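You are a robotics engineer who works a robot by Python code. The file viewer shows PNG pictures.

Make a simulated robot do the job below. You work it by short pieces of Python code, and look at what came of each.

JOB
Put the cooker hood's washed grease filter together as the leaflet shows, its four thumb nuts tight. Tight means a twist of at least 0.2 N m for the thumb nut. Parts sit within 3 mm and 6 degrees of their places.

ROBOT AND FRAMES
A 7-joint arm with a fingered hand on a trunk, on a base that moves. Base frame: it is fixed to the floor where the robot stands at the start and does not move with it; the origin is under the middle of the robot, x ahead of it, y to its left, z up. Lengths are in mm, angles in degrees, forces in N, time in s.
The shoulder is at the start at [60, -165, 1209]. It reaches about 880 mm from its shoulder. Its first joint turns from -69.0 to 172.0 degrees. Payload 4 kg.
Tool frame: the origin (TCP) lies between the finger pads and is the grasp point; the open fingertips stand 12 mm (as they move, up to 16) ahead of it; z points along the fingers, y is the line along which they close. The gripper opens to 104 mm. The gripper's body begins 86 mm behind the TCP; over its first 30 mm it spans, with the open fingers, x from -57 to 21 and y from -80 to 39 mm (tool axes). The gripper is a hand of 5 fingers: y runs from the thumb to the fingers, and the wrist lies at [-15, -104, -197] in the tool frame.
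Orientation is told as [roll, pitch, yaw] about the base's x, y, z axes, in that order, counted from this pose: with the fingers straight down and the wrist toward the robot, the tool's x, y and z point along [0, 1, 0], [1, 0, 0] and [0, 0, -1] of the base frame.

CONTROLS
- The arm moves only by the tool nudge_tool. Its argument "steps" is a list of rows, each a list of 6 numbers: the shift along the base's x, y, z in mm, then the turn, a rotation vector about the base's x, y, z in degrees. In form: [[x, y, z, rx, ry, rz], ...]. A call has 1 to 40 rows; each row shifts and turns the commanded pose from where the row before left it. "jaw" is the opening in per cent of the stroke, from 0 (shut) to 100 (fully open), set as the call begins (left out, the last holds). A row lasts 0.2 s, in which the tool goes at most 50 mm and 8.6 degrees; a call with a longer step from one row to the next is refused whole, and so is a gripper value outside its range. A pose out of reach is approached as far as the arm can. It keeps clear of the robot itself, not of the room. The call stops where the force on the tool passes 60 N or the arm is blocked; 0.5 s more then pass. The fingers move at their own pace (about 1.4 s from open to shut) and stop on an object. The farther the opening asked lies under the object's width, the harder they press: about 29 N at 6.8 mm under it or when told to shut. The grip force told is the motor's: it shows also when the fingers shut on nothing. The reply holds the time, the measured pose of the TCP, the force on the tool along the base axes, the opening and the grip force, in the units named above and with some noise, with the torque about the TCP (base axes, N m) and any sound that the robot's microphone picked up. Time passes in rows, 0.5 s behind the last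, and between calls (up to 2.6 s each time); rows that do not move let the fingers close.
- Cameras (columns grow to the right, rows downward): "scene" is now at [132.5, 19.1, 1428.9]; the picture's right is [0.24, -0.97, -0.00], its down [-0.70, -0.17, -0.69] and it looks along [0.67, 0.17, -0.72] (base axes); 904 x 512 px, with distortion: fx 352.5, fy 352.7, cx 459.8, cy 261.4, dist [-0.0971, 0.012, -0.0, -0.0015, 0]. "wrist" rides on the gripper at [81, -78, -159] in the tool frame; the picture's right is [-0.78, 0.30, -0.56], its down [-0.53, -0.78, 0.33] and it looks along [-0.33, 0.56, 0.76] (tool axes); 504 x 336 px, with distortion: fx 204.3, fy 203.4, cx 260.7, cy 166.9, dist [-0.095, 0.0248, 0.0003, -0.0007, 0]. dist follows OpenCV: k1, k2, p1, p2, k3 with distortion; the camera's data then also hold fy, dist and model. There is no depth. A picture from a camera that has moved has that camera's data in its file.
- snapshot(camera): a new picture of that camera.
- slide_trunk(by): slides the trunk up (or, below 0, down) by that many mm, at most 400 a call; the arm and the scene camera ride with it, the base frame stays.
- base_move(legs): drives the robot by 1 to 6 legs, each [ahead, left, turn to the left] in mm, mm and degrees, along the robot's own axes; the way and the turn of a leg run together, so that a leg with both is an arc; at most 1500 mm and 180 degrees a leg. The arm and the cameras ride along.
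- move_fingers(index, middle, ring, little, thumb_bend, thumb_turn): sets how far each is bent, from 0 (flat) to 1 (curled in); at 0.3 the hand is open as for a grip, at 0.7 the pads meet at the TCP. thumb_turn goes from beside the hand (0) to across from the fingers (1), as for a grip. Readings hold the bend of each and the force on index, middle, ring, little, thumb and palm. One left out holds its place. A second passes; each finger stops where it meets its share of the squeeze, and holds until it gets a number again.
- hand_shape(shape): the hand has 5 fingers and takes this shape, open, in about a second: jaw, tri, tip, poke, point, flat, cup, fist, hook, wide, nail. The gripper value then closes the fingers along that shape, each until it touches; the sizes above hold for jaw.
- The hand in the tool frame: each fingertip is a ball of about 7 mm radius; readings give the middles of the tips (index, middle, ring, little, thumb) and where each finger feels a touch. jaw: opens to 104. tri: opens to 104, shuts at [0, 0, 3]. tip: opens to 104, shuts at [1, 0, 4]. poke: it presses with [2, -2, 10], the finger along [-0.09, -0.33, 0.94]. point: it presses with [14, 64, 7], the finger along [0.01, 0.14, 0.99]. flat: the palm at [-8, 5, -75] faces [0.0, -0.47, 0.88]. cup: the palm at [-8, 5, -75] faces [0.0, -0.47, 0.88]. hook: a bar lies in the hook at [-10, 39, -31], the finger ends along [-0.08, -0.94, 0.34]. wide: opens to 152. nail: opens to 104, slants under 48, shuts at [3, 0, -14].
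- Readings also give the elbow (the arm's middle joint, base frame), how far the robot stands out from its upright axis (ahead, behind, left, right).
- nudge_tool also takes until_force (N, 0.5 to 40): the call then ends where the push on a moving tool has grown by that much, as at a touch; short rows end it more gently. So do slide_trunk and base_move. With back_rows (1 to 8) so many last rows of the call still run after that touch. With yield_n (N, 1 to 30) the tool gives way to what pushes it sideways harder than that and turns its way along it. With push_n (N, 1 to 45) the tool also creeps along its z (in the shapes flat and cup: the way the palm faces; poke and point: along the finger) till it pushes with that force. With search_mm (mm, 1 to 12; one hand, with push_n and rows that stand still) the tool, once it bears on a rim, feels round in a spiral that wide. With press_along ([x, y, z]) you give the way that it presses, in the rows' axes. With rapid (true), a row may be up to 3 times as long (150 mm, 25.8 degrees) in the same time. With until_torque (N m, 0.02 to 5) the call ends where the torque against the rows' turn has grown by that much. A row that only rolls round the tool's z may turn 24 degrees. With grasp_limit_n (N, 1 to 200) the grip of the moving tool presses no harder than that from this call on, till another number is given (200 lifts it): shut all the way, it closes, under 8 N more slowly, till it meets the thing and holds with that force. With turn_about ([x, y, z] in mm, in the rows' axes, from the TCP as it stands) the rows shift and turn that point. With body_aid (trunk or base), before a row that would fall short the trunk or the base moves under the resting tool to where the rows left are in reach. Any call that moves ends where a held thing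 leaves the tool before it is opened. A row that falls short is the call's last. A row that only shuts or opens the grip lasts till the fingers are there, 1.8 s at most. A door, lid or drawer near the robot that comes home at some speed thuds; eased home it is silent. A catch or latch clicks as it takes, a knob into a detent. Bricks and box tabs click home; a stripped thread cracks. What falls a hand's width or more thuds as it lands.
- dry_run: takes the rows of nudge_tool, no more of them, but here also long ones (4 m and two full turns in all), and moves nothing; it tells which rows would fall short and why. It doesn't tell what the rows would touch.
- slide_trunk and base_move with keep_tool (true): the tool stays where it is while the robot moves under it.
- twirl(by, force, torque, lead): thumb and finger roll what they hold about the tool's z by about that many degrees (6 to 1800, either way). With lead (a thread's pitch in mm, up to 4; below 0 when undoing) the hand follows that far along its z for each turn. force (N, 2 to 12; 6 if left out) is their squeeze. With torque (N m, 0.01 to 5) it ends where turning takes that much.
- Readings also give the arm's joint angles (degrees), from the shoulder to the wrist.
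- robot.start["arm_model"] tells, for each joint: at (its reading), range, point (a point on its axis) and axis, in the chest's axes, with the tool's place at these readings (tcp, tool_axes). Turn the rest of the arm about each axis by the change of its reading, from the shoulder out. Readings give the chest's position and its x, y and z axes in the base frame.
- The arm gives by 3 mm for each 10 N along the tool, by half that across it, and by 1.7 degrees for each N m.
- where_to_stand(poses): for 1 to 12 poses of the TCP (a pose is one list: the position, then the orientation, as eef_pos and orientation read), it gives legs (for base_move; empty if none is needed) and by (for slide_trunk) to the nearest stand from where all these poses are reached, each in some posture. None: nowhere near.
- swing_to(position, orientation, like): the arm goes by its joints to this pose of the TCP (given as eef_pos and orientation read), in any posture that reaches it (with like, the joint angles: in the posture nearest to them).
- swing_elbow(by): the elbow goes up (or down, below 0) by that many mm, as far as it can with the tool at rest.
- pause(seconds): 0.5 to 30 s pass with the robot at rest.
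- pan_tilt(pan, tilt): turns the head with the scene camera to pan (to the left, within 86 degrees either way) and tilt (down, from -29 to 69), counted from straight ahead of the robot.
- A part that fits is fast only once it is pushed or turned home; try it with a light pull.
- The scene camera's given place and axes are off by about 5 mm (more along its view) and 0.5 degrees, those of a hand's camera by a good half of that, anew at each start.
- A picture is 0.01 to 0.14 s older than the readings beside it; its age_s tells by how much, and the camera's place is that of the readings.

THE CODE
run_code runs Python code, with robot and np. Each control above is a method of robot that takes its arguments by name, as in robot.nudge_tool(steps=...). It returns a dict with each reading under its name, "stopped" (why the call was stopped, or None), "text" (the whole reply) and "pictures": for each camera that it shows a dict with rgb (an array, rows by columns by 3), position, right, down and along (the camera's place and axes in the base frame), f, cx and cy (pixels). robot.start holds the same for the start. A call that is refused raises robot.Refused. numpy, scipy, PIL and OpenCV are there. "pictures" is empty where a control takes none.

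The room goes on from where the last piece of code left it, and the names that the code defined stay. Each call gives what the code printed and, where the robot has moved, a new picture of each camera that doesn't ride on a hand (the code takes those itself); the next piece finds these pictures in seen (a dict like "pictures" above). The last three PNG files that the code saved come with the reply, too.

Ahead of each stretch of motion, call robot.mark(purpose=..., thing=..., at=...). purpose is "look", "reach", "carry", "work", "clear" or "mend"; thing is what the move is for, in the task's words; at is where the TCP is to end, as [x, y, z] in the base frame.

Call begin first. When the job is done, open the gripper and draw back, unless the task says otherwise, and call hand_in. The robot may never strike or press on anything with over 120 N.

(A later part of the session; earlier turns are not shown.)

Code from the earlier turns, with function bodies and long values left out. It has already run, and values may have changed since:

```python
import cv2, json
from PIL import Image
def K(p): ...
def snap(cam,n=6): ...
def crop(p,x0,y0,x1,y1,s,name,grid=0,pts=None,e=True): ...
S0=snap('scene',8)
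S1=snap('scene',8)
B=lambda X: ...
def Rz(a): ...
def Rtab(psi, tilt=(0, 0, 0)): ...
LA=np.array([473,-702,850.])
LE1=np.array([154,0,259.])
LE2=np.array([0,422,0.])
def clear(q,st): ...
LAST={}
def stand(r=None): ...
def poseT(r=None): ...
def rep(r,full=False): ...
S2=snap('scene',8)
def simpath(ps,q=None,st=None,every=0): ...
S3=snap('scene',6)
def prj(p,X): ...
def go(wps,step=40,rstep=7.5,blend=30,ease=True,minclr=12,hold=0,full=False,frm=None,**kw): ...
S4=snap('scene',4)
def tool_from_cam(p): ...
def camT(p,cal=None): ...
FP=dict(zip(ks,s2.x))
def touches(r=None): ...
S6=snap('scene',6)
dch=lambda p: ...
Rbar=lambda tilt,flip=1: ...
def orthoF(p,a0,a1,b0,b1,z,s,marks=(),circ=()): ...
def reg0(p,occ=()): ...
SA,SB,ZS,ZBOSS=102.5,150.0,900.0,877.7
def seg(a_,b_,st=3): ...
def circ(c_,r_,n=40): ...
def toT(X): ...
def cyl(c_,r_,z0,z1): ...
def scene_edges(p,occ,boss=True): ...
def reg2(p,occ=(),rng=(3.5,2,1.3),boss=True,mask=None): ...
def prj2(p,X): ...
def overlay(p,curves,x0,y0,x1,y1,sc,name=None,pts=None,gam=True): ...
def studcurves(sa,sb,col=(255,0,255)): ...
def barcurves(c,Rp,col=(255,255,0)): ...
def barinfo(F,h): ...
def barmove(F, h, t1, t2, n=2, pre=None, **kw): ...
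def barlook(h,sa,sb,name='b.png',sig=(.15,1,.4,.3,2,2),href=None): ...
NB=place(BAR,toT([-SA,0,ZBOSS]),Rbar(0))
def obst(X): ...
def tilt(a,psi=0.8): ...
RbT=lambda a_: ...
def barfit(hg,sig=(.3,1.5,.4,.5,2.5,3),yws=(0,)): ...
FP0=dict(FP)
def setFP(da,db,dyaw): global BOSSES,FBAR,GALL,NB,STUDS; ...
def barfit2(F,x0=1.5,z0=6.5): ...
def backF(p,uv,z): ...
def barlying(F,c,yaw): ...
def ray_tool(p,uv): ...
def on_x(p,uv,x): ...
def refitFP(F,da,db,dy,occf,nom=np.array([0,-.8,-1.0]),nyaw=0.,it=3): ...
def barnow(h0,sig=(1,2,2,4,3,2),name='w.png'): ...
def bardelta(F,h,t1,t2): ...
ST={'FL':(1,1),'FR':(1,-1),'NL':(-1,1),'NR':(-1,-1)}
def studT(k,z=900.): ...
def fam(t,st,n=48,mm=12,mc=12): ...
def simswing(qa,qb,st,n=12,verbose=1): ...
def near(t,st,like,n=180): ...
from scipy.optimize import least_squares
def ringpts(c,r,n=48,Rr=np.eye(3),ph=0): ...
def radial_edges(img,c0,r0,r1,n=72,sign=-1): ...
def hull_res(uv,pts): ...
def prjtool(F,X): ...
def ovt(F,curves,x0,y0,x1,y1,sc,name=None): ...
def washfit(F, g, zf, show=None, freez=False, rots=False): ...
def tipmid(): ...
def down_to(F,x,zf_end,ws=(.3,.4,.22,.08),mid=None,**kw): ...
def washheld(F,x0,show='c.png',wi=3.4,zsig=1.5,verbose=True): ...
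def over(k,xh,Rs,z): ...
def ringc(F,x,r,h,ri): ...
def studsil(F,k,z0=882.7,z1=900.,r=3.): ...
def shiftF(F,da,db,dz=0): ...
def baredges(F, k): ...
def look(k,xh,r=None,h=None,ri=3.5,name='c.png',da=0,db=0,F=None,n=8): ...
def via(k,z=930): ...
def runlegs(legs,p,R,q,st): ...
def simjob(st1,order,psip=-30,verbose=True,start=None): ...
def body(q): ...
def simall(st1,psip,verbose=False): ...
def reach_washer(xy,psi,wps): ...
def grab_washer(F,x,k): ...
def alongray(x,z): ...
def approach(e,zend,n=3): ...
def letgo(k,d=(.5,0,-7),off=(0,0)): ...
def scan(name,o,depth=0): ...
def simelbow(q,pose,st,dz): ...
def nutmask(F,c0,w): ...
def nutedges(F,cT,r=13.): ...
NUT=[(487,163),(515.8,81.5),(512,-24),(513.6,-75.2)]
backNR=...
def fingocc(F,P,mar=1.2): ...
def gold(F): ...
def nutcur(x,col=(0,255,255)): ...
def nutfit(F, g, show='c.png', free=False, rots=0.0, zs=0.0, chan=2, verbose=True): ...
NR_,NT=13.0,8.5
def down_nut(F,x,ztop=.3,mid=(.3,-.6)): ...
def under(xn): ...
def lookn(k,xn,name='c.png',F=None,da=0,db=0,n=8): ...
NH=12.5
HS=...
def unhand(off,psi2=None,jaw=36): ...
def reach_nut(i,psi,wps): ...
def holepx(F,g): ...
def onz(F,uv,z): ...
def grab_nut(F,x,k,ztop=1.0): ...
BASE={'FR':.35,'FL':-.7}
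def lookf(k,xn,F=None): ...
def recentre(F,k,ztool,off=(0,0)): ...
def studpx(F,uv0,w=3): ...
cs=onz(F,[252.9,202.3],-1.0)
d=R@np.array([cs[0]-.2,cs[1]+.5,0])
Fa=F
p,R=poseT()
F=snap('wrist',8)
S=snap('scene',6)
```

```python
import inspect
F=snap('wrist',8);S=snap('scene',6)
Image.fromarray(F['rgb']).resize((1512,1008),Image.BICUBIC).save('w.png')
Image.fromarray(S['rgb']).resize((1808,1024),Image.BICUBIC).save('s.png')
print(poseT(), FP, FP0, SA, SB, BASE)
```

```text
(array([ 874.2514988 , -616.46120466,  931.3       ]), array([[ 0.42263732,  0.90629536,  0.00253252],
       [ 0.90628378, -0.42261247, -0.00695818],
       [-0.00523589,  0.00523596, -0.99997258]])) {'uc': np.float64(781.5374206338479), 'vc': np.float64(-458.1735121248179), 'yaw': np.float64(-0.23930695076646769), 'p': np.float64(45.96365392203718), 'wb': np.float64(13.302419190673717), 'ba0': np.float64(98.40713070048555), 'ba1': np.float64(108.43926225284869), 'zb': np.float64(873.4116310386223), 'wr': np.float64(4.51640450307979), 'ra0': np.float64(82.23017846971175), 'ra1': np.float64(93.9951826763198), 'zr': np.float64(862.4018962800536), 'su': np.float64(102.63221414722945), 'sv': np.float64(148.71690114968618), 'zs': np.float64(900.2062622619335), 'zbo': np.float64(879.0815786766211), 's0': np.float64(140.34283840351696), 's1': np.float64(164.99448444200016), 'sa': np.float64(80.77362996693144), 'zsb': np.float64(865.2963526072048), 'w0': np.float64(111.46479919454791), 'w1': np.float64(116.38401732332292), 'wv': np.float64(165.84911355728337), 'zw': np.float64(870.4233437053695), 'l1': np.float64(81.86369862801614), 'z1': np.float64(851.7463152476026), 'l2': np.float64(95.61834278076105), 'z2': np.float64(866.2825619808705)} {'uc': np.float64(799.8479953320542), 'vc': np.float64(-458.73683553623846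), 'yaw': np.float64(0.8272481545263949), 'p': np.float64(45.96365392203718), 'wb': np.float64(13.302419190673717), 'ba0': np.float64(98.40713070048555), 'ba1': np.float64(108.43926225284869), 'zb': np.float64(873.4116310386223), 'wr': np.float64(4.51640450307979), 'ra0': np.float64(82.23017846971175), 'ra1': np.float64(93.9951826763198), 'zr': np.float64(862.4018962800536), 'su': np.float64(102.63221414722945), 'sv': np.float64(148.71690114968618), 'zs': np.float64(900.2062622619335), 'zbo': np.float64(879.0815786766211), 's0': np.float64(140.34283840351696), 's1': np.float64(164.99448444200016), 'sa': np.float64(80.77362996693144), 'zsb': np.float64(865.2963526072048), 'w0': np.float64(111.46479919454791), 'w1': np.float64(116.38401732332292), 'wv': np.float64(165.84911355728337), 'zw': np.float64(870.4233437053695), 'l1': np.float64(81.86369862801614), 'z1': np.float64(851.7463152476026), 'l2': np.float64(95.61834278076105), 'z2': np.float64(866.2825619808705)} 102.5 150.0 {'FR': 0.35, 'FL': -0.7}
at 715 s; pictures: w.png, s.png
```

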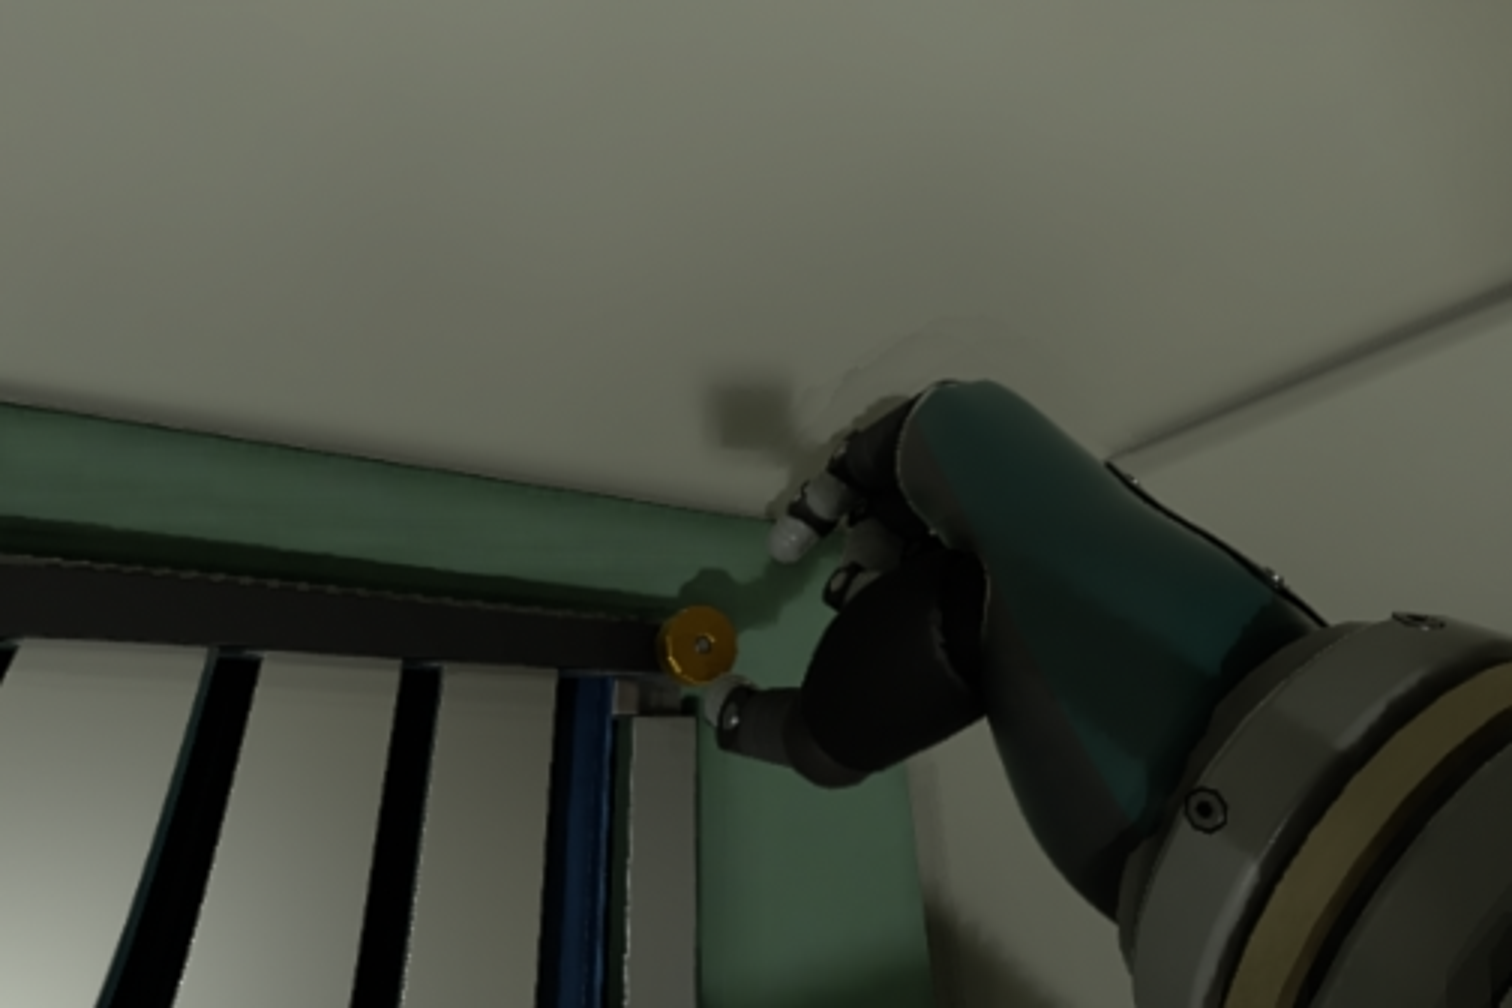

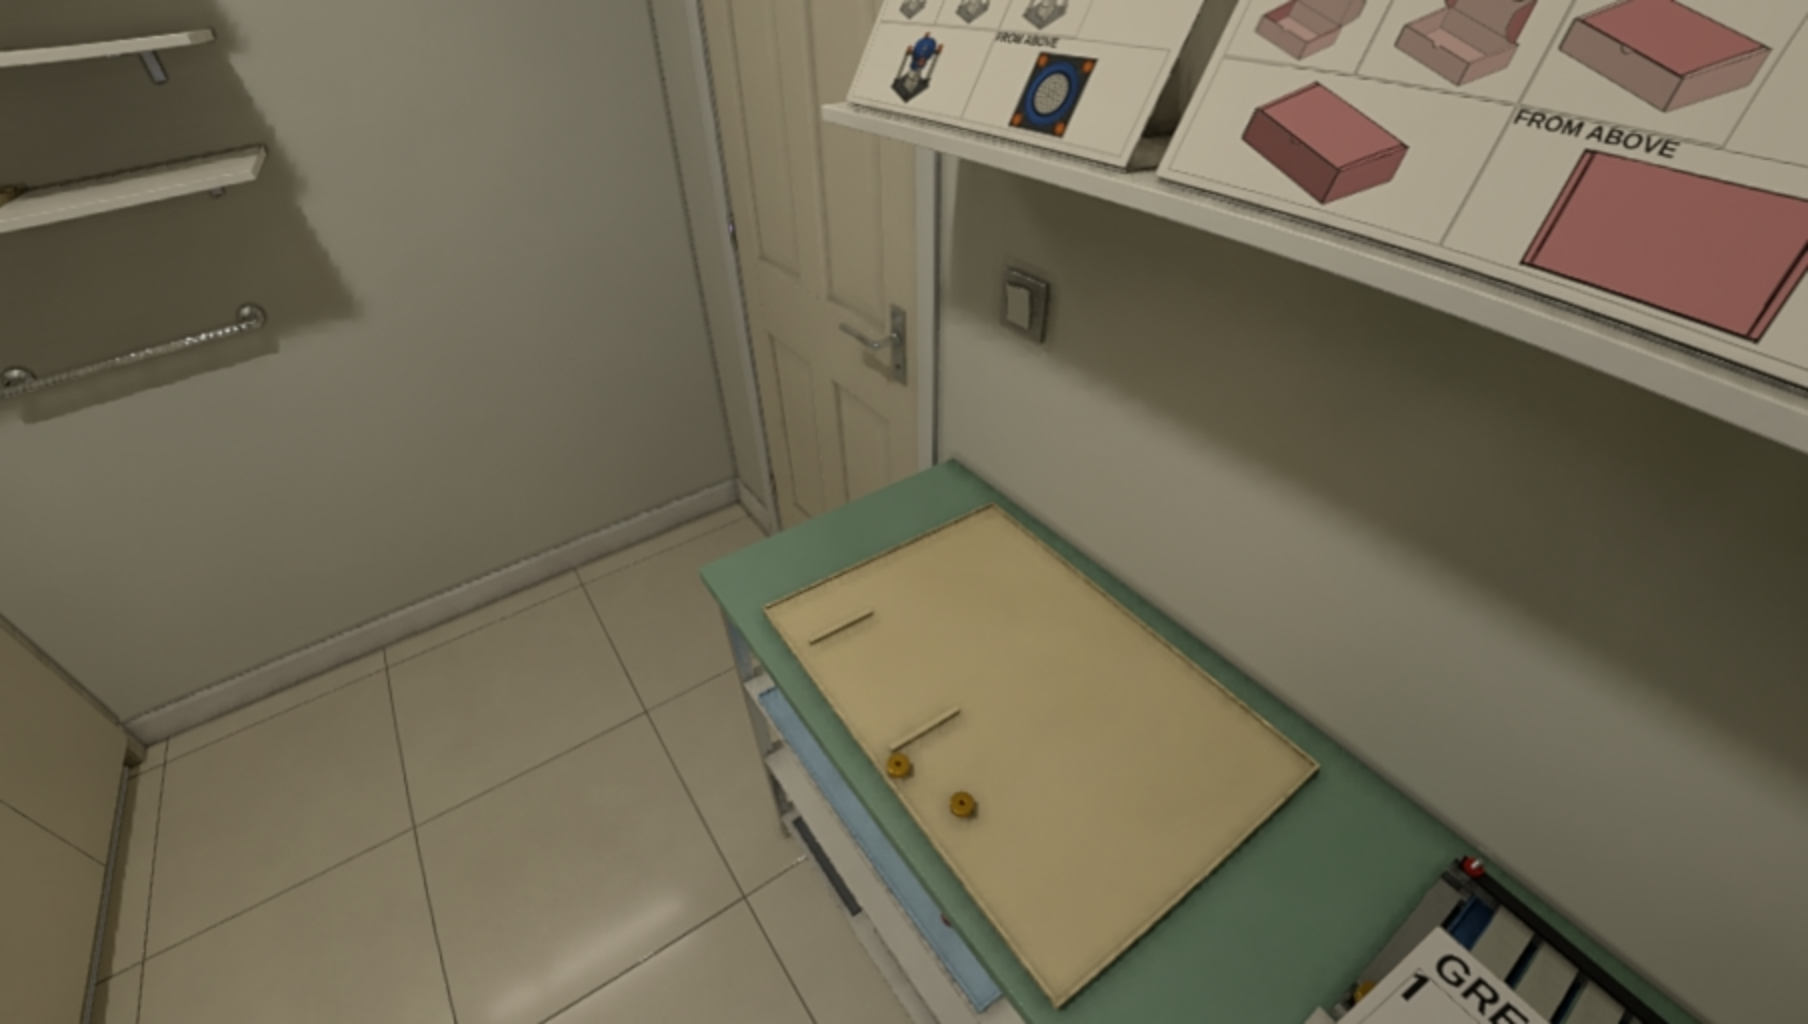

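```python
t,R=tool_from_cam(F);px=studpx(F,(234,215));print(px)
nom=np.array([0,-.8,-1.0])
o,Rc=camT(F)
ot,d=ray_tool(F,px);dd=R@d[0];oo=t+R@ot+nom;P=oo+dd*(900-oo[2])/dd[2];print('FR stud',P, 'model',studT('FR'))
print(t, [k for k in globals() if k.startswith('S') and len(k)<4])
S['off']=np.zeros(3)
print(prj(S,np.array([studT(k,z) for k in ST for z in (887.6,900)])))
crop(S,660,400,860,512,8,'c.png',grid=10)
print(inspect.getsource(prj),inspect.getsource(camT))
```

```text
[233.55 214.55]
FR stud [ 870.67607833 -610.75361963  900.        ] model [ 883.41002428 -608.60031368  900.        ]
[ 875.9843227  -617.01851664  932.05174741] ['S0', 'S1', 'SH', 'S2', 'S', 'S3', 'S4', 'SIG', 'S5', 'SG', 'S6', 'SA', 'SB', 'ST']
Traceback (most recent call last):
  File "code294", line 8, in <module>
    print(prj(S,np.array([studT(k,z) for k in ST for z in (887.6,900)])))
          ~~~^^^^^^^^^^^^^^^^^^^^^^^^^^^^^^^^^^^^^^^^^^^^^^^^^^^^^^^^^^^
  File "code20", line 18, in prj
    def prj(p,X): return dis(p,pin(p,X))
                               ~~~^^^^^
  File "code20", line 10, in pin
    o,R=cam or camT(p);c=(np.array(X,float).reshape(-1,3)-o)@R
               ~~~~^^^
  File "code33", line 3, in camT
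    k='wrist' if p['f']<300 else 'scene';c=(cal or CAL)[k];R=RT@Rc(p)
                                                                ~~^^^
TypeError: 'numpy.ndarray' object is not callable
at 715 s; pictures: none, as the robot has not moved
```

```python
Rc_bad=Rc
def Rc(p): return np.array([p['right'],p['down'],p['along']],float).T
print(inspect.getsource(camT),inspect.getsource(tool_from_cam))
print(np.abs(camT(F)[1]-Rc_bad).max())
import linecache
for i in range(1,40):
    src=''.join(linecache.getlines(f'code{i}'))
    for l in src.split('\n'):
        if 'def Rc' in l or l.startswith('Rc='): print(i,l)
print(prj(S,np.array([studT(k,z) for k in ST for z in (887.6,900)])),ST)
crop(S,660,400,860,512,8,'c.png',grid=10);
```

```text
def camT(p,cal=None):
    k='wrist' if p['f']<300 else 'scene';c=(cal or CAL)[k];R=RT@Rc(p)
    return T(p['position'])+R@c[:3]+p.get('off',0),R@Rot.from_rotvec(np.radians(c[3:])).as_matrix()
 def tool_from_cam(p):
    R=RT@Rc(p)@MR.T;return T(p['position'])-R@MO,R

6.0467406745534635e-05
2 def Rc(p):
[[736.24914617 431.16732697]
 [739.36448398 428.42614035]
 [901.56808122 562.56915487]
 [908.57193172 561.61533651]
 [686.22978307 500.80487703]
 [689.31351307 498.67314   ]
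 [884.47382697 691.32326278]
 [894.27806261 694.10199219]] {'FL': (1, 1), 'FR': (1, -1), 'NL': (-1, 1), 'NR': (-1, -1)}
at 715 s; pictures: c.png
```

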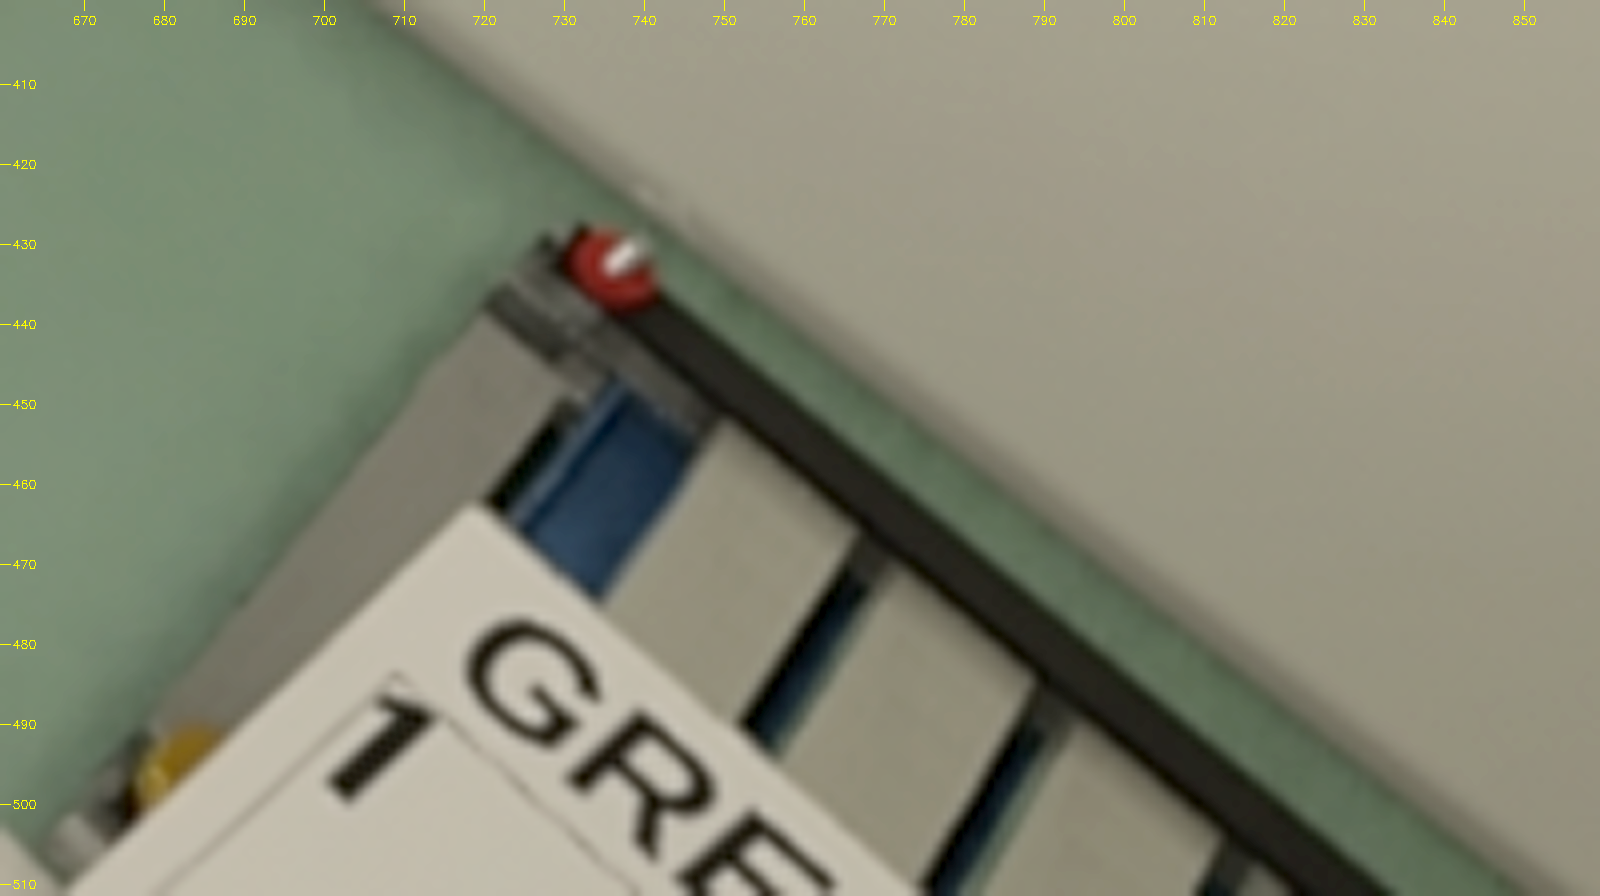

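```python
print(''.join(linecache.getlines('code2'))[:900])
# initial: FR at (870.7,-610.8), FL approx (883,-311)
FLg=np.array([883.0,-311.]);FRg=np.array([870.7,-610.8]);yaw=-np.degrees(np.arctan2((FLg-FRg)[0],(FLg-FRg)[1]));cc=(FLg+FRg)/2-Rz(yaw)[:2,:2]@[SA,0]
d=Rz(-FP0['yaw'])[:2,:2]@(cc-[FP0['uc'],FP0['vc']]);print(yaw,cc,d)
res=refitFP(F,d[0],d[1],yaw-FP0['yaw'],lambda:NB+FBAR)
print({k:studT(k).round(1) for k in ST})
F['off']=np.zeros(3);F.pop('cam',None);F.pop('tool',None);reg2(F,NB+FBAR)
print(baredges(F,'FR'),prj2(F,studT('FR')))
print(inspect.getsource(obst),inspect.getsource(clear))
```

```text
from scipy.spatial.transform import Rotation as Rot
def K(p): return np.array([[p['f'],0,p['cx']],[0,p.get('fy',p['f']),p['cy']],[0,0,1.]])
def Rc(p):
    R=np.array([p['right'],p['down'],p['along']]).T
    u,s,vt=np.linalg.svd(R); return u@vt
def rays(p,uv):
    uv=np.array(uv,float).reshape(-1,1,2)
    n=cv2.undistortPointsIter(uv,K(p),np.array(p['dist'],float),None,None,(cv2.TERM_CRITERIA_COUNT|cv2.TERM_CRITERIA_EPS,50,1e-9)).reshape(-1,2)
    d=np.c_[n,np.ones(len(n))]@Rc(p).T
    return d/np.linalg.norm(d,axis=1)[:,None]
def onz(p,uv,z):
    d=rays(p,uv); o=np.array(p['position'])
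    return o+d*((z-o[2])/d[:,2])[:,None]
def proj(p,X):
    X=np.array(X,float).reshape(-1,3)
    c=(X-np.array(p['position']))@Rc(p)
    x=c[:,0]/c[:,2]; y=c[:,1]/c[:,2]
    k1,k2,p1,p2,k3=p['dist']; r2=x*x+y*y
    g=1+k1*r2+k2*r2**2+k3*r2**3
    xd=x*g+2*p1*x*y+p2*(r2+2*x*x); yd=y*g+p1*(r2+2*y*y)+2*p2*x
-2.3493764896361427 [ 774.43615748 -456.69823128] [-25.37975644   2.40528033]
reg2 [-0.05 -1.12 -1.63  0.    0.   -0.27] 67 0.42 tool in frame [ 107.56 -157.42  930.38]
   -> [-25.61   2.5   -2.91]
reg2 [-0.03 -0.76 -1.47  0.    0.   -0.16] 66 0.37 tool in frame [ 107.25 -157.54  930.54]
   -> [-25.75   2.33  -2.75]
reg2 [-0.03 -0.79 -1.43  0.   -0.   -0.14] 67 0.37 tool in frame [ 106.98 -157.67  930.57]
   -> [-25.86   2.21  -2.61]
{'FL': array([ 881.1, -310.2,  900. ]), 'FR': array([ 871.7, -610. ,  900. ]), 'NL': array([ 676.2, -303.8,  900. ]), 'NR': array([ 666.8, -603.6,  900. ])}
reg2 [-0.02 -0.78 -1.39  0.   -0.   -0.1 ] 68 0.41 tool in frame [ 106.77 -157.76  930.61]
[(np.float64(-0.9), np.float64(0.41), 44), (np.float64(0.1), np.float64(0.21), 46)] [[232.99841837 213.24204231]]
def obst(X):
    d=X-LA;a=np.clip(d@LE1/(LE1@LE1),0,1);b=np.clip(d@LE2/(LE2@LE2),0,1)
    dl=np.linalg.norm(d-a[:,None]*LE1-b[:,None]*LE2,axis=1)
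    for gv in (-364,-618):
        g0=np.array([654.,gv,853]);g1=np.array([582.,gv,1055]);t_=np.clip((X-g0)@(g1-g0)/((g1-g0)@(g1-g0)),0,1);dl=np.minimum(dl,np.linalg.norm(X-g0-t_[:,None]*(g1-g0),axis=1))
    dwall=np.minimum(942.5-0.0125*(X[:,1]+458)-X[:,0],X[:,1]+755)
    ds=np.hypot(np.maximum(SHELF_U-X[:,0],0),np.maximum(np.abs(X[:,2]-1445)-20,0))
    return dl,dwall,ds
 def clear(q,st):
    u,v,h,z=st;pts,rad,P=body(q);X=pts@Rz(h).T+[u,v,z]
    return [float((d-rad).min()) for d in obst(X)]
at 715 s; pictures: none, as the robot has not moved
```

```python
def Rc(p):
    R=np.array([p['right'],p['down'],p['along']]).T
    u,s_,vt=np.linalg.svd(R); return u@vt
print(LA,LE1,LE2)
print(prj(S,np.array([LA,LA+LE1,LA+LE2,LA+LE1+LE2])))
print(prj(S,np.array([studT(k,z) for k in ST for z in (887.6,900)])))
for n in ['S0','S1','S2','S3','S4','S5','S6','SG']:
    p=globals()[n]
    if isinstance(p,dict) and 'rgb' in p: print(n,np.round(p['position']),np.round(p['along'],2))
print(np.round(S['position']),np.round(S['along'],2))
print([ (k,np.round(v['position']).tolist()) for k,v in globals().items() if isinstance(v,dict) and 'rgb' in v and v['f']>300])
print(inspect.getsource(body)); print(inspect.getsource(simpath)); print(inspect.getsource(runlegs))
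```

```text
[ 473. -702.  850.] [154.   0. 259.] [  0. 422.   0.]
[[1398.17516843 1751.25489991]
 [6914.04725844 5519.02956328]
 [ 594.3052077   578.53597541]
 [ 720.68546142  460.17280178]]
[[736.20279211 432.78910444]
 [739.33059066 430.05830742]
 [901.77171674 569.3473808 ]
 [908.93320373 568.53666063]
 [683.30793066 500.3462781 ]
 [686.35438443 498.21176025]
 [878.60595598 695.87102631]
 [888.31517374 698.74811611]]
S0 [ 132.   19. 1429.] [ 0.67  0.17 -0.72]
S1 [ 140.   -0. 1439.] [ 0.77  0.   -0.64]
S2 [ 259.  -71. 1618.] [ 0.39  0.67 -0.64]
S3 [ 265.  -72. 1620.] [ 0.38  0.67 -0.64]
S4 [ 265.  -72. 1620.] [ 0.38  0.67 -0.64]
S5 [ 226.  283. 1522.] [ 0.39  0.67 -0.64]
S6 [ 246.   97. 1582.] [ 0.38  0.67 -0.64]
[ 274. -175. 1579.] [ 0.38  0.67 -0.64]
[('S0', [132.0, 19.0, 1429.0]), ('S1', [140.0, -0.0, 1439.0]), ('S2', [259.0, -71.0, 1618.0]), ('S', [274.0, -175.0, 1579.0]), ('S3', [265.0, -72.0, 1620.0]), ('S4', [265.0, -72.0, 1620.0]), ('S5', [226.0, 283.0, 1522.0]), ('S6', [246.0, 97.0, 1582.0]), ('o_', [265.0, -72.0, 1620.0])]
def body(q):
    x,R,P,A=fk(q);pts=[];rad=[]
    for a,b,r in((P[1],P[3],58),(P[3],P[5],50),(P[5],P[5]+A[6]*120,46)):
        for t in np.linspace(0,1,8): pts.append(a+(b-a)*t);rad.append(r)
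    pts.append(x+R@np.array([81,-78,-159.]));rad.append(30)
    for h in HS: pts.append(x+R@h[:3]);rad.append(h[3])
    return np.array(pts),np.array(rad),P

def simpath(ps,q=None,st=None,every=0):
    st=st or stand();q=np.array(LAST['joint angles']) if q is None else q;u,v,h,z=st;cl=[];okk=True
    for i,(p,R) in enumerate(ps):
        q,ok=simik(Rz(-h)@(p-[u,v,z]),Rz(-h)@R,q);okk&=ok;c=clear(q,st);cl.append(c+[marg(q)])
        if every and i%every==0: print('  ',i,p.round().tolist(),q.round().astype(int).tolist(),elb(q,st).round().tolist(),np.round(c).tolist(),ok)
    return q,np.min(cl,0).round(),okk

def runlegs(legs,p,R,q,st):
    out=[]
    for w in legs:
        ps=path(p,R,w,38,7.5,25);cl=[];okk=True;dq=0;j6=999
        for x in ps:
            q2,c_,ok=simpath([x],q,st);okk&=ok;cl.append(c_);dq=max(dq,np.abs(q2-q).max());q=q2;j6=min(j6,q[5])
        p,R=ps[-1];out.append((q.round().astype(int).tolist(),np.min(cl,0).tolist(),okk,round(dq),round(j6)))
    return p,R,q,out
at 715 s; pictures: none, as the robot has not moved
```

```python
print(LAST['text'])
for p in (S2,S3,S4,S6):
    print(prj(p,np.array([LA+LE1+LE2])))
q=np.array(LAST['joint angles']);p,R=poseT();st=stand()
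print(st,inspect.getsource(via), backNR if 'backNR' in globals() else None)
print(HS.round(0).tolist())
```

```text
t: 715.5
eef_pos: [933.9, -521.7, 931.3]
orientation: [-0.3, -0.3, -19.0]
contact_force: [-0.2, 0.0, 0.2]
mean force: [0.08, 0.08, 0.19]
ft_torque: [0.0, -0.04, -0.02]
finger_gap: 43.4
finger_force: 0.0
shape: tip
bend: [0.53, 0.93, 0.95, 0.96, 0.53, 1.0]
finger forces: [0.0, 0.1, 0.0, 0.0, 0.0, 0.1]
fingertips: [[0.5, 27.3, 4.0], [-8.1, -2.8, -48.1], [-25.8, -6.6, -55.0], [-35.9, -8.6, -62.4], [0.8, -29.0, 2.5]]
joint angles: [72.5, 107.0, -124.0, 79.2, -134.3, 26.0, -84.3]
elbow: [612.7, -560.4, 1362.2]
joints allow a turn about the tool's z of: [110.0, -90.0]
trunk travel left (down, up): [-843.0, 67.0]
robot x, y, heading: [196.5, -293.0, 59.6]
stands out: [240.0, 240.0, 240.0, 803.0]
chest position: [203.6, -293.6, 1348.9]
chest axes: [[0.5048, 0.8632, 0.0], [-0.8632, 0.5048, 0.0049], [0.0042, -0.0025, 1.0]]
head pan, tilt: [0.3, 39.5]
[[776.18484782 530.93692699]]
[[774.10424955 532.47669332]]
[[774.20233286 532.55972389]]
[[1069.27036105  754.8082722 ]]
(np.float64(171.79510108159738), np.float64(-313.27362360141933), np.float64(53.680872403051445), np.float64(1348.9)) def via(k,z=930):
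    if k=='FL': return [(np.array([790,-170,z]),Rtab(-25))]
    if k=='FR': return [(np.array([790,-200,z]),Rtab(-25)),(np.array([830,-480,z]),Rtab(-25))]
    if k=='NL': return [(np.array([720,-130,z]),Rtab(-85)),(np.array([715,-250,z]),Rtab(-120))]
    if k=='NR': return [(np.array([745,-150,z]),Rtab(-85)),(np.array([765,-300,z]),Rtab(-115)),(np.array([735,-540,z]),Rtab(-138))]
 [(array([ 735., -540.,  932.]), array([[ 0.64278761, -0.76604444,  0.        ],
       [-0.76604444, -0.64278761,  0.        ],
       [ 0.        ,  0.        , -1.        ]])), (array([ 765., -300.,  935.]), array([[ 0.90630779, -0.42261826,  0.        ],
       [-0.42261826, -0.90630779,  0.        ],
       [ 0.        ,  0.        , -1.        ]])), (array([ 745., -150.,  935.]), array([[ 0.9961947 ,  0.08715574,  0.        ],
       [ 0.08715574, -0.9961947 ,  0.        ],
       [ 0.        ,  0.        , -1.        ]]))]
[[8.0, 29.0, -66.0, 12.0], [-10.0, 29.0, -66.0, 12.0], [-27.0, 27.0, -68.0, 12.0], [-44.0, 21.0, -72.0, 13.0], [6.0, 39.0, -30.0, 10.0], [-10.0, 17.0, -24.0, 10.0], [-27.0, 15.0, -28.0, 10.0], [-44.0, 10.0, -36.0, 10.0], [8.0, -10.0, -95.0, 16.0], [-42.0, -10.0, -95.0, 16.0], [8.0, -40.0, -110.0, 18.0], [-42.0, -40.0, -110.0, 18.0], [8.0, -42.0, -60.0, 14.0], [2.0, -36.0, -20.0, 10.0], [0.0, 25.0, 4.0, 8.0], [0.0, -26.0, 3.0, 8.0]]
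at 715 s; pictures: none, as the robot has not moved
```

```python
for p in (S2,S3): 
    pass
c1=crop(S3,750,505,800,512,8,None) if False else None
# leaflet foot: compare corner in an earlier picture
a=crop(S,695,440,745,490,12,None,grid=10,pts=prj(S,np.array([LA+LE1+LE2])))
print(prj(S1,np.array([LA+LE1+LE2,LA+LE1])),prj(S0,np.array([LA+LE1+LE2,LA+LE1])))
x0,y0=(prj(S1,np.array([LA+LE1+LE2]))[0]-25).astype(int)
b=crop(S1,x0,y0,x0+50,y0+50,12,None,grid=10,pts=prj(S1,np.array([LA+LE1+LE2])))
Image.fromarray(np.hstack([a,b])).save('c.png')
q=np.array(LAST['joint angles']);p,R=poseT();st=stand()
pk=np.r_[NUT[0],869.]
legs=[[(np.array([850,-480,945.]),Rtab(-25)),(np.array([825,-270,945.]),Rtab(-25)),(np.array([760,-150,945.]),Rtab(-30)),(pk+[12,-8,52],Rtab(-40)),(pk,Rtab(-40))],
 [(pk+[0,0,60],Rtab(-40))]+[(w[0]+[0,0,12],w[1]) for w in via('NR')]]
p1,R1,q1,out=runlegs(legs,p,R,q,st);print(*out,sep='\n')
for du in (0,6,12,18,24):
    row=[]
    for psi in (-135,-145,-155,-165,-175,-185):
        _,_,q2,o2=runlegs([[(studT('NR',930)+[du,0,0],Rtab(psi))],[(studT('NR',900)+[du,0,0],Rtab(psi))]],p1,R1,q1,st)
        row.append((psi,o2[1][1][0],o2[1][1][3],o2[1][2]))
    print(du,row)
```

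```text
[[582.04793858 219.55272264]
 [778.21141312 211.86708656]] [[674.82469491 197.5033565 ]
 [905.06784114 226.22065256]]
([65, -14, -105, 28, -118, 94, -35], [51.0, 25.0, 58.0, 9.0], True, 12, 29)
([54, 97, -99, 84, -82, 83, -4], [83.0, 40.0, 70.0, 8.0], True, 10, 83)
0 [(-135, 2.0, 36.0, True), (-145, -1.0, 35.0, True), (-155, -2.0, 34.0, True), (-165, -6.0, 32.0, True), (-175, -5.0, 30.0, True), (-185, 2.0, 28.0, True)]
6 [(-135, 8.0, 37.0, True), (-145, 5.0, 36.0, True), (-155, 3.0, 34.0, True), (-165, -0.0, 33.0, True), (-175, -1.0, 31.0, True), (-185, 3.0, 28.0, True)]
12 [(-135, 13.0, 37.0, True), (-145, 11.0, 36.0, True), (-155, 9.0, 35.0, True), (-165, 5.0, 33.0, True), (-175, 4.0, 31.0, True), (-185, 7.0, 28.0, True)]
18 [(-135, 19.0, 37.0, True), (-145, 16.0, 36.0, True), (-155, 14.0, 35.0, True), (-165, 11.0, 33.0, True), (-175, 9.0, 31.0, True), (-185, 11.0, 29.0, True)]
24 [(-135, 25.0, 37.0, True), (-145, 22.0, 37.0, True), (-155, 20.0, 35.0, True), (-165, 17.0, 34.0, True), (-175, 15.0, 31.0, True), (-185, 16.0, 29.0, True)]
at 715 s; pictures: c.png
```

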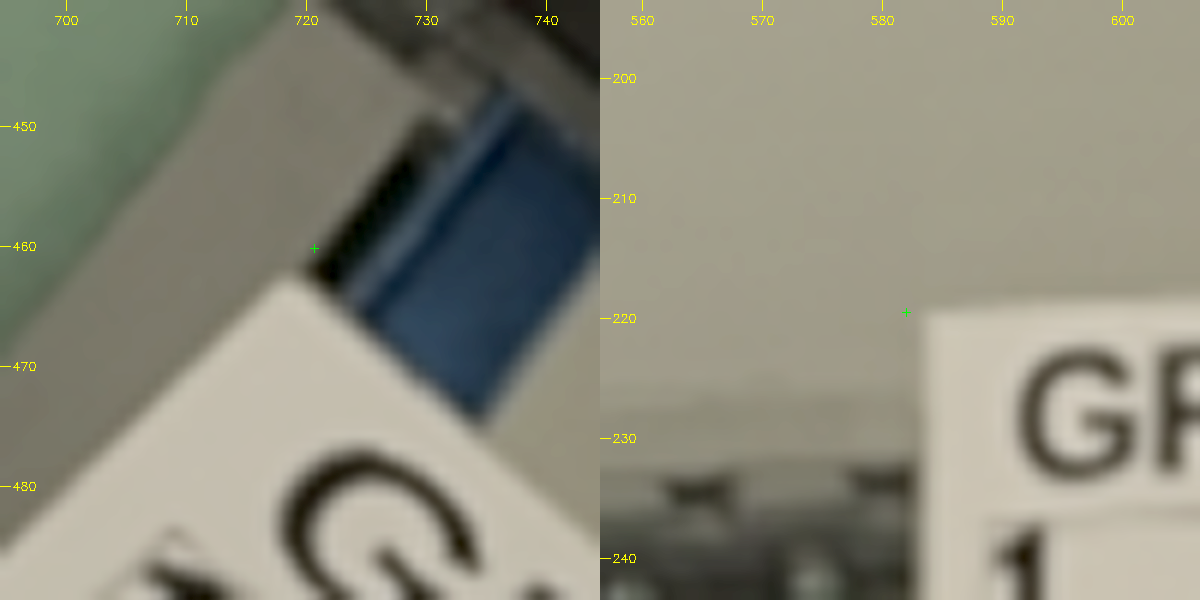

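```python
for psi in (-25,-45,-60,-70):
    _,_,q2,o2=runlegs([[(np.array([886,-607,915.]),Rtab(-25))],[(np.array([886,-607,901.]),Rtab(psi))]],p,R,q,st);print(psi,o2[1])
for psi in (-105,-115,-125,-135,-150,-165):
    _,_,q2,o2=runlegs([[(np.array([682,-608,930.]),Rtab(psi))],[(np.array([682,-608,900.]),Rtab(psi))]],p1,R1,q1,st);print(psi,o2[1])
t,R=tool_from_cam(F);cs=onz(F,px,F['tool'][0][2]-900);print('stud in tool',cs)
d=R@np.array([cs[0]-.4,cs[1]+.7,0]);d[2]=899.3-F['tool'][0][2];print(d)
robot.mark(purpose='mend',thing='thumb nut',at=B(p+d).tolist())
ws=[(.6,.25),(.4,.35),(0,.28),(0,.12)]
r=rep(robot.nudge_tool(steps=[B([d[0]*l,d[1]*l,d[2]*w]).tolist()+[0,0,0] for l,w in ws]),True)
F=snap('wrist',8);px=studpx(F,prjtool(F,[.4,-.7,-.7])[0],4);print(px,onz(F,px,-.7))
F['off']=np.zeros(3);reg2(F,NB+FBAR)
Image.fromarray(np.hstack([ovt(F,[(ringpts(np.array([.4,-.7,-.7]),13),(0,255,0))],225,172,290,237,11),ovt(F,[],225,172,290,237,11)])).save('c.png')
```

```text
-25 ([75, 100, -133, 73, -136, 22, -76], [67.0, 11.0, 94.0, 14.0], True, 5, 22)
-45 ([75, 96, -131, 72, -126, 37, -67], [72.0, 11.0, 86.0, 16.0], True, 5, 26)
-60 ([76, 93, -131, 69, -117, 46, -62], [73.0, -4.0, 79.0, 16.0], True, 5, 26)
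-70 ([75, 90, -131, 65, -110, 51, -58], [73.0, -22.0, 75.0, 16.0], True, 5, 26)
-105 ([47, 103, -110, 99, -107, 62, -13], [7.0, 98.0, 81.0, 37.0], True, 5, 62)
-115 ([48, 102, -110, 96, -99, 64, -12], [10.0, 99.0, 80.0, 37.0], True, 5, 64)
-125 ([49, 101, -110, 92, -91, 66, -10], [15.0, 102.0, 79.0, 37.0], True, 5, 66)
-135 ([49, 100, -110, 88, -83, 67, -8], [17.0, 105.0, 78.0, 37.0], True, 5, 67)
-150 ([50, 99, -112, 82, -71, 69, -5], [13.0, 86.0, 77.0, 35.0], True, 5, 69)
-165 ([51, 98, -114, 76, -58, 70, -2], [9.0, 59.0, 77.0, 33.0], True, 5, 70)
stud in tool [ 4.38139042 -8.12030097 30.61419899]
[ -5.03729261   6.74797618 -31.31419899]
t717.3 P[870.3, -611.3, 899.9] psi-25.0 z[0.003, -0.007, -1.0] F[-0.2, -0.7, -0.1] M[-0.02, 0.01, -0.01] gap43.4 gf0.2 ff[0.0, 0.0, 0.1, 0.1, 0.0, 0.1]
   q[76, 103, -133, 77, -142, 24, -73] E[567, -609, 1354] st[171.9, -313.2, 53.7, 1349.0] clr[56.0, 26.0, 104.0]
   joints allow a turn about the tool's z of: [100.0, -80.0]
   tips[[0.5, 27.3, 4.0], [-8.1, -2.8, -48.1], [-25.8, -6.6, -55.0], [-35.9, -8.6, -62.4], [0.8, -29.0, 2.5]] bend[0.53, 0.93, 0.95, 0.96, 0.53, 1.0]
[253.35 204.75] [ 2.237152   -2.36287266 -0.7       ]
reg2 [-0.04 -1.14 -0.6   0.   -0.   -0.11] 67 0.35 tool in frame [ 101.66 -152.38  899.26]
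at 717 s; pictures: scene, c.png
```

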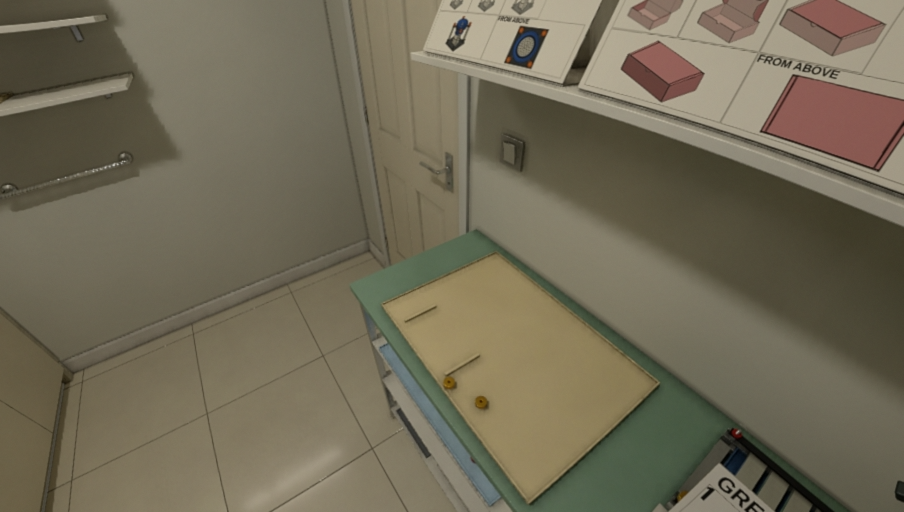

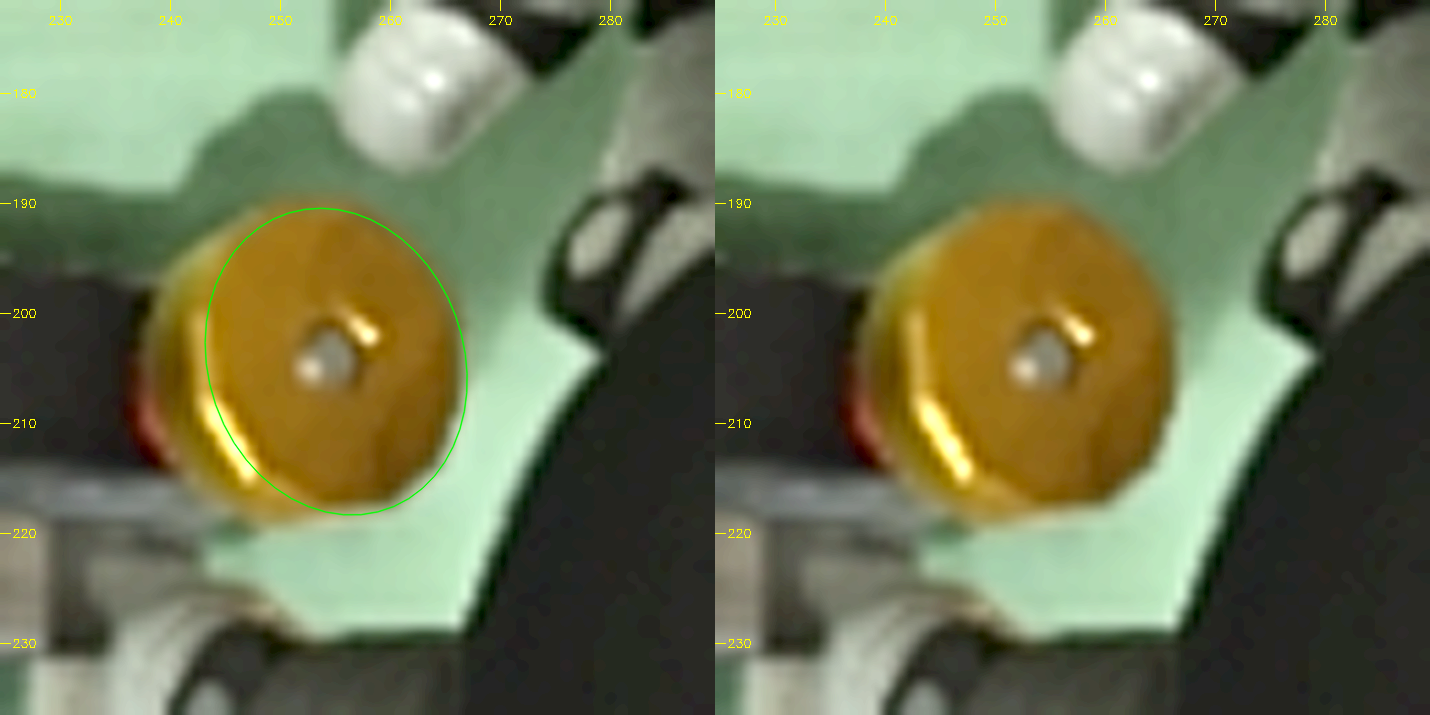

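```python
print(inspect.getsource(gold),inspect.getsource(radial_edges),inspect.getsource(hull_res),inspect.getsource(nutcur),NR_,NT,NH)
def nutout(F,g,show='c.png',zs=0.):
    # fit the outline only (for a nut on its stud); g: top centre in the tool frame
    g=np.array(g,float);img=-gold(F)
    for it in range(2):
        c0=prjtool(F,g+[0,0,NT/2])[0];rr=np.linalg.norm(prjtool(F,ringpts(g+[0,0,NT/2],NR_))-c0,axis=1)
        eo=radial_edges(np.log(F['rgbf'][...,2]+8),c0,rr.min()*.8,rr.max()*1.3,120,sign=1);eo=eo[~fingocc(F,eo[:,:2])];eo=eo[eo[:,2]>.35*np.median(eo[:,2])]
        def f(x):
            uv=prjtool(F,np.vstack([ringpts(x[:3],x[6],12,np.eye(3),np.radians(x[5])),ringpts(x[:3]+[0,0,NT],x[6],12,np.eye(3),np.radians(x[5]))]))
            return np.r_[hull_res(uv,eo[:,:2]),(x[2]-g[2])*(.3/zs if zs else 100),x[3:5]*100,(x[6]-NR_)*3,x[7]-NT,x[8]-3]
        s_=min((least_squares(f,np.r_[g,0,0,ph,NR_,NT,3.],loss='soft_l1',f_scale=.25) for ph in (0,10,20)),key=lambda s:s.cost);x=s_.x;g[:2]=x[:2]
    x[5]%=30;print('nut top in tool',x.round(2),'res',np.median(np.abs(s_.fun[:-6])).round(2),len(eo))
    w=int(rr.max()*1.8);bx=(max(0,int(c0[0])-w),int(c0[1])-w,int(c0[0])+w,int(c0[1])+w);sc=int(750/(2*w))
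    a=ovt(F,nutcur(x),*bx,sc);b=ovt(F,[],*bx,sc)
    for u_,v_ in eo[:,:2]: cv2.circle(b,(int((u_-bx[0]+.5)*sc),int((v_-bx[1]+.5)*sc)),2,(0,255,0),-1)
    Image.fromarray(np.hstack([a,b])).save(show);return x
x=nutout(F,[1,-.7,-.7]);print(onz(F,[254.3,204.0],-.7))
```

```text
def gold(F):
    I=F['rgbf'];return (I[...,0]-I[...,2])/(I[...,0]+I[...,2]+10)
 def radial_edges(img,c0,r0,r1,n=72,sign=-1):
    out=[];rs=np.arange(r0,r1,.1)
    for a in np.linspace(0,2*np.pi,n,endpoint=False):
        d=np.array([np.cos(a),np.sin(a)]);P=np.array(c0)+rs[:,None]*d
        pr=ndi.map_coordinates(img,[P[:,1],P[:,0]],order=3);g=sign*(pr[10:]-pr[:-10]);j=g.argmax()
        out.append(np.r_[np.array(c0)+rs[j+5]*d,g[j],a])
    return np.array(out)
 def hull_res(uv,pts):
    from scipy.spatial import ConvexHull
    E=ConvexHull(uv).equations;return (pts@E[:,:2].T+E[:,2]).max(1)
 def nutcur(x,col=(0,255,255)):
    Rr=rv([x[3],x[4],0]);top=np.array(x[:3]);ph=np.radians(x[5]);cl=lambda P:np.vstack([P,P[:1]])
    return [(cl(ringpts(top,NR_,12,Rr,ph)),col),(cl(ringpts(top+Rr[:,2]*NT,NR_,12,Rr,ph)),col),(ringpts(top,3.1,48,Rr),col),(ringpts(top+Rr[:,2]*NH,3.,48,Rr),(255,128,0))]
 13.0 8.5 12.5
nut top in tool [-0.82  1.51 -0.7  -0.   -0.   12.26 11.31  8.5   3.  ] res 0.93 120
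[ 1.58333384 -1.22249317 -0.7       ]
at 717 s; pictures: c.png
```

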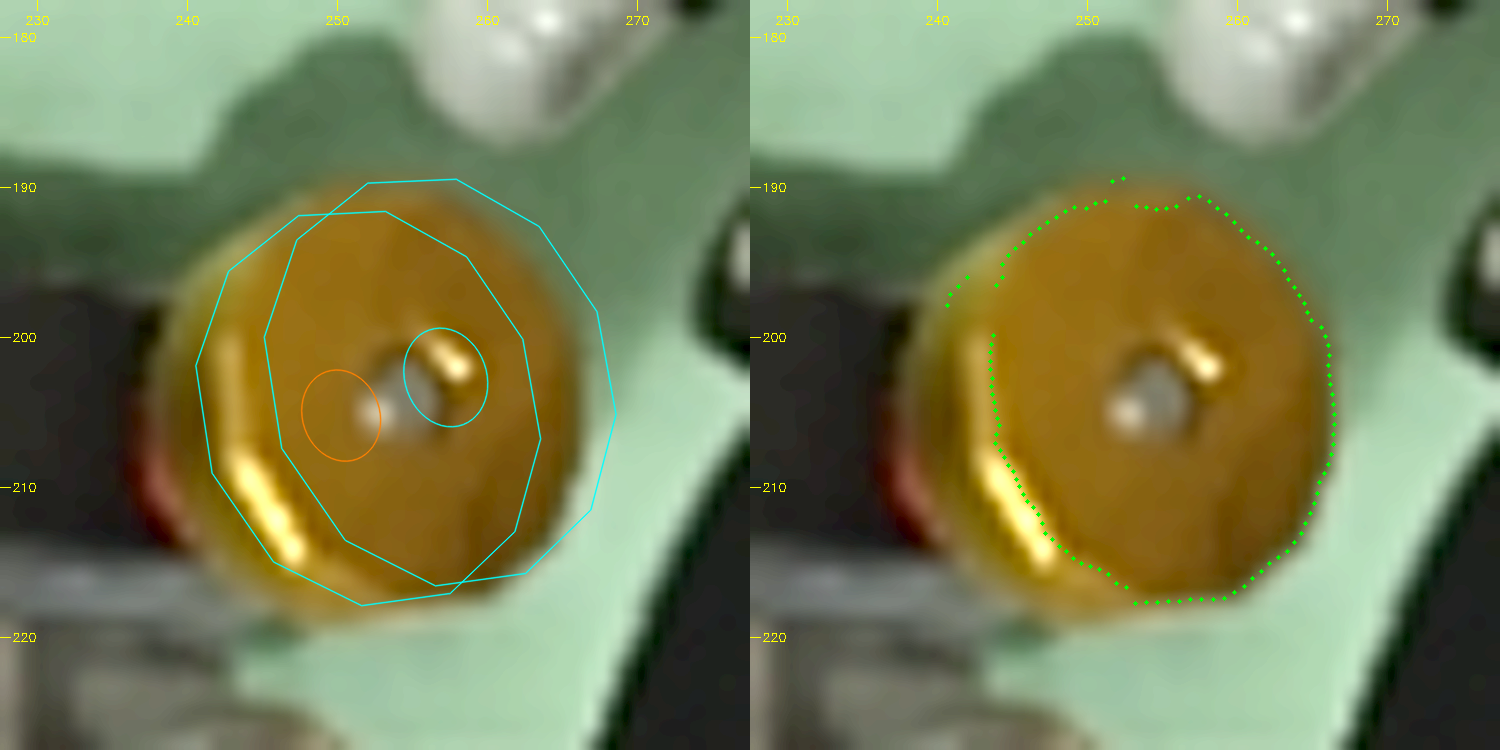

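```python
p,R=poseT();d=R@np.array([.5,-.1,0])
robot.mark(purpose='work',thing='thumb nut',at=B(p+d).tolist())
r=rep(robot.nudge_tool(steps=[B(d).tolist()+[0,0,0],[0]*6,[0]*6],jaw=0,grasp_limit_n=22),True);print(touches(),r['ft_torque'])
F=snap('wrist',6)
Image.fromarray(np.hstack([ovt(F,[(ringpts(np.array([.4,-.7,-.7]),13),(0,255,0))],225,172,290,237,11),ovt(F,[],225,172,290,237,11)])).save('c.png')
```

```text
t719.6 P[869.6, -610.3, 899.5] psi-25.1 z[0.002, -0.003, -1.0] F[-0.9, 0.4, 0.1] M[0.01, -0.0, -0.01] gap20.0 gf21.9 ff[19.7, 0.0, 0.0, 0.1, 20.2, 0.0]
   q[76, 103, -133, 77, -142, 24, -72] E[567, -609, 1352] st[171.7, -313.5, 53.7, 1348.9] clr[54.0, 27.0, 104.0]
   mean force: [-1.14, -0.79, 0.07] / touch: [[1.0, 12.6, 3.1], -, -, -, [-0.4, -12.6, 1.7]] / joints allow a turn about the tool's z of: [100.0, -80.0]
   tips[[-0.7, 16.2, 4.4], [-7.9, -3.4, -56.2], [-24.9, -6.4, -63.0], [-35.4, -6.9, -68.1], [0.9, -18.6, 1.7]] bend[0.63, 0.99, 1.0, 1.0, 0.61, 1.0]
[[1.0, 12.6, 3.1], None, None, None, [-0.4, -12.6, 1.7]] [0.01, 0.0, -0.01]
at 720 s; pictures: scene, c.png
```

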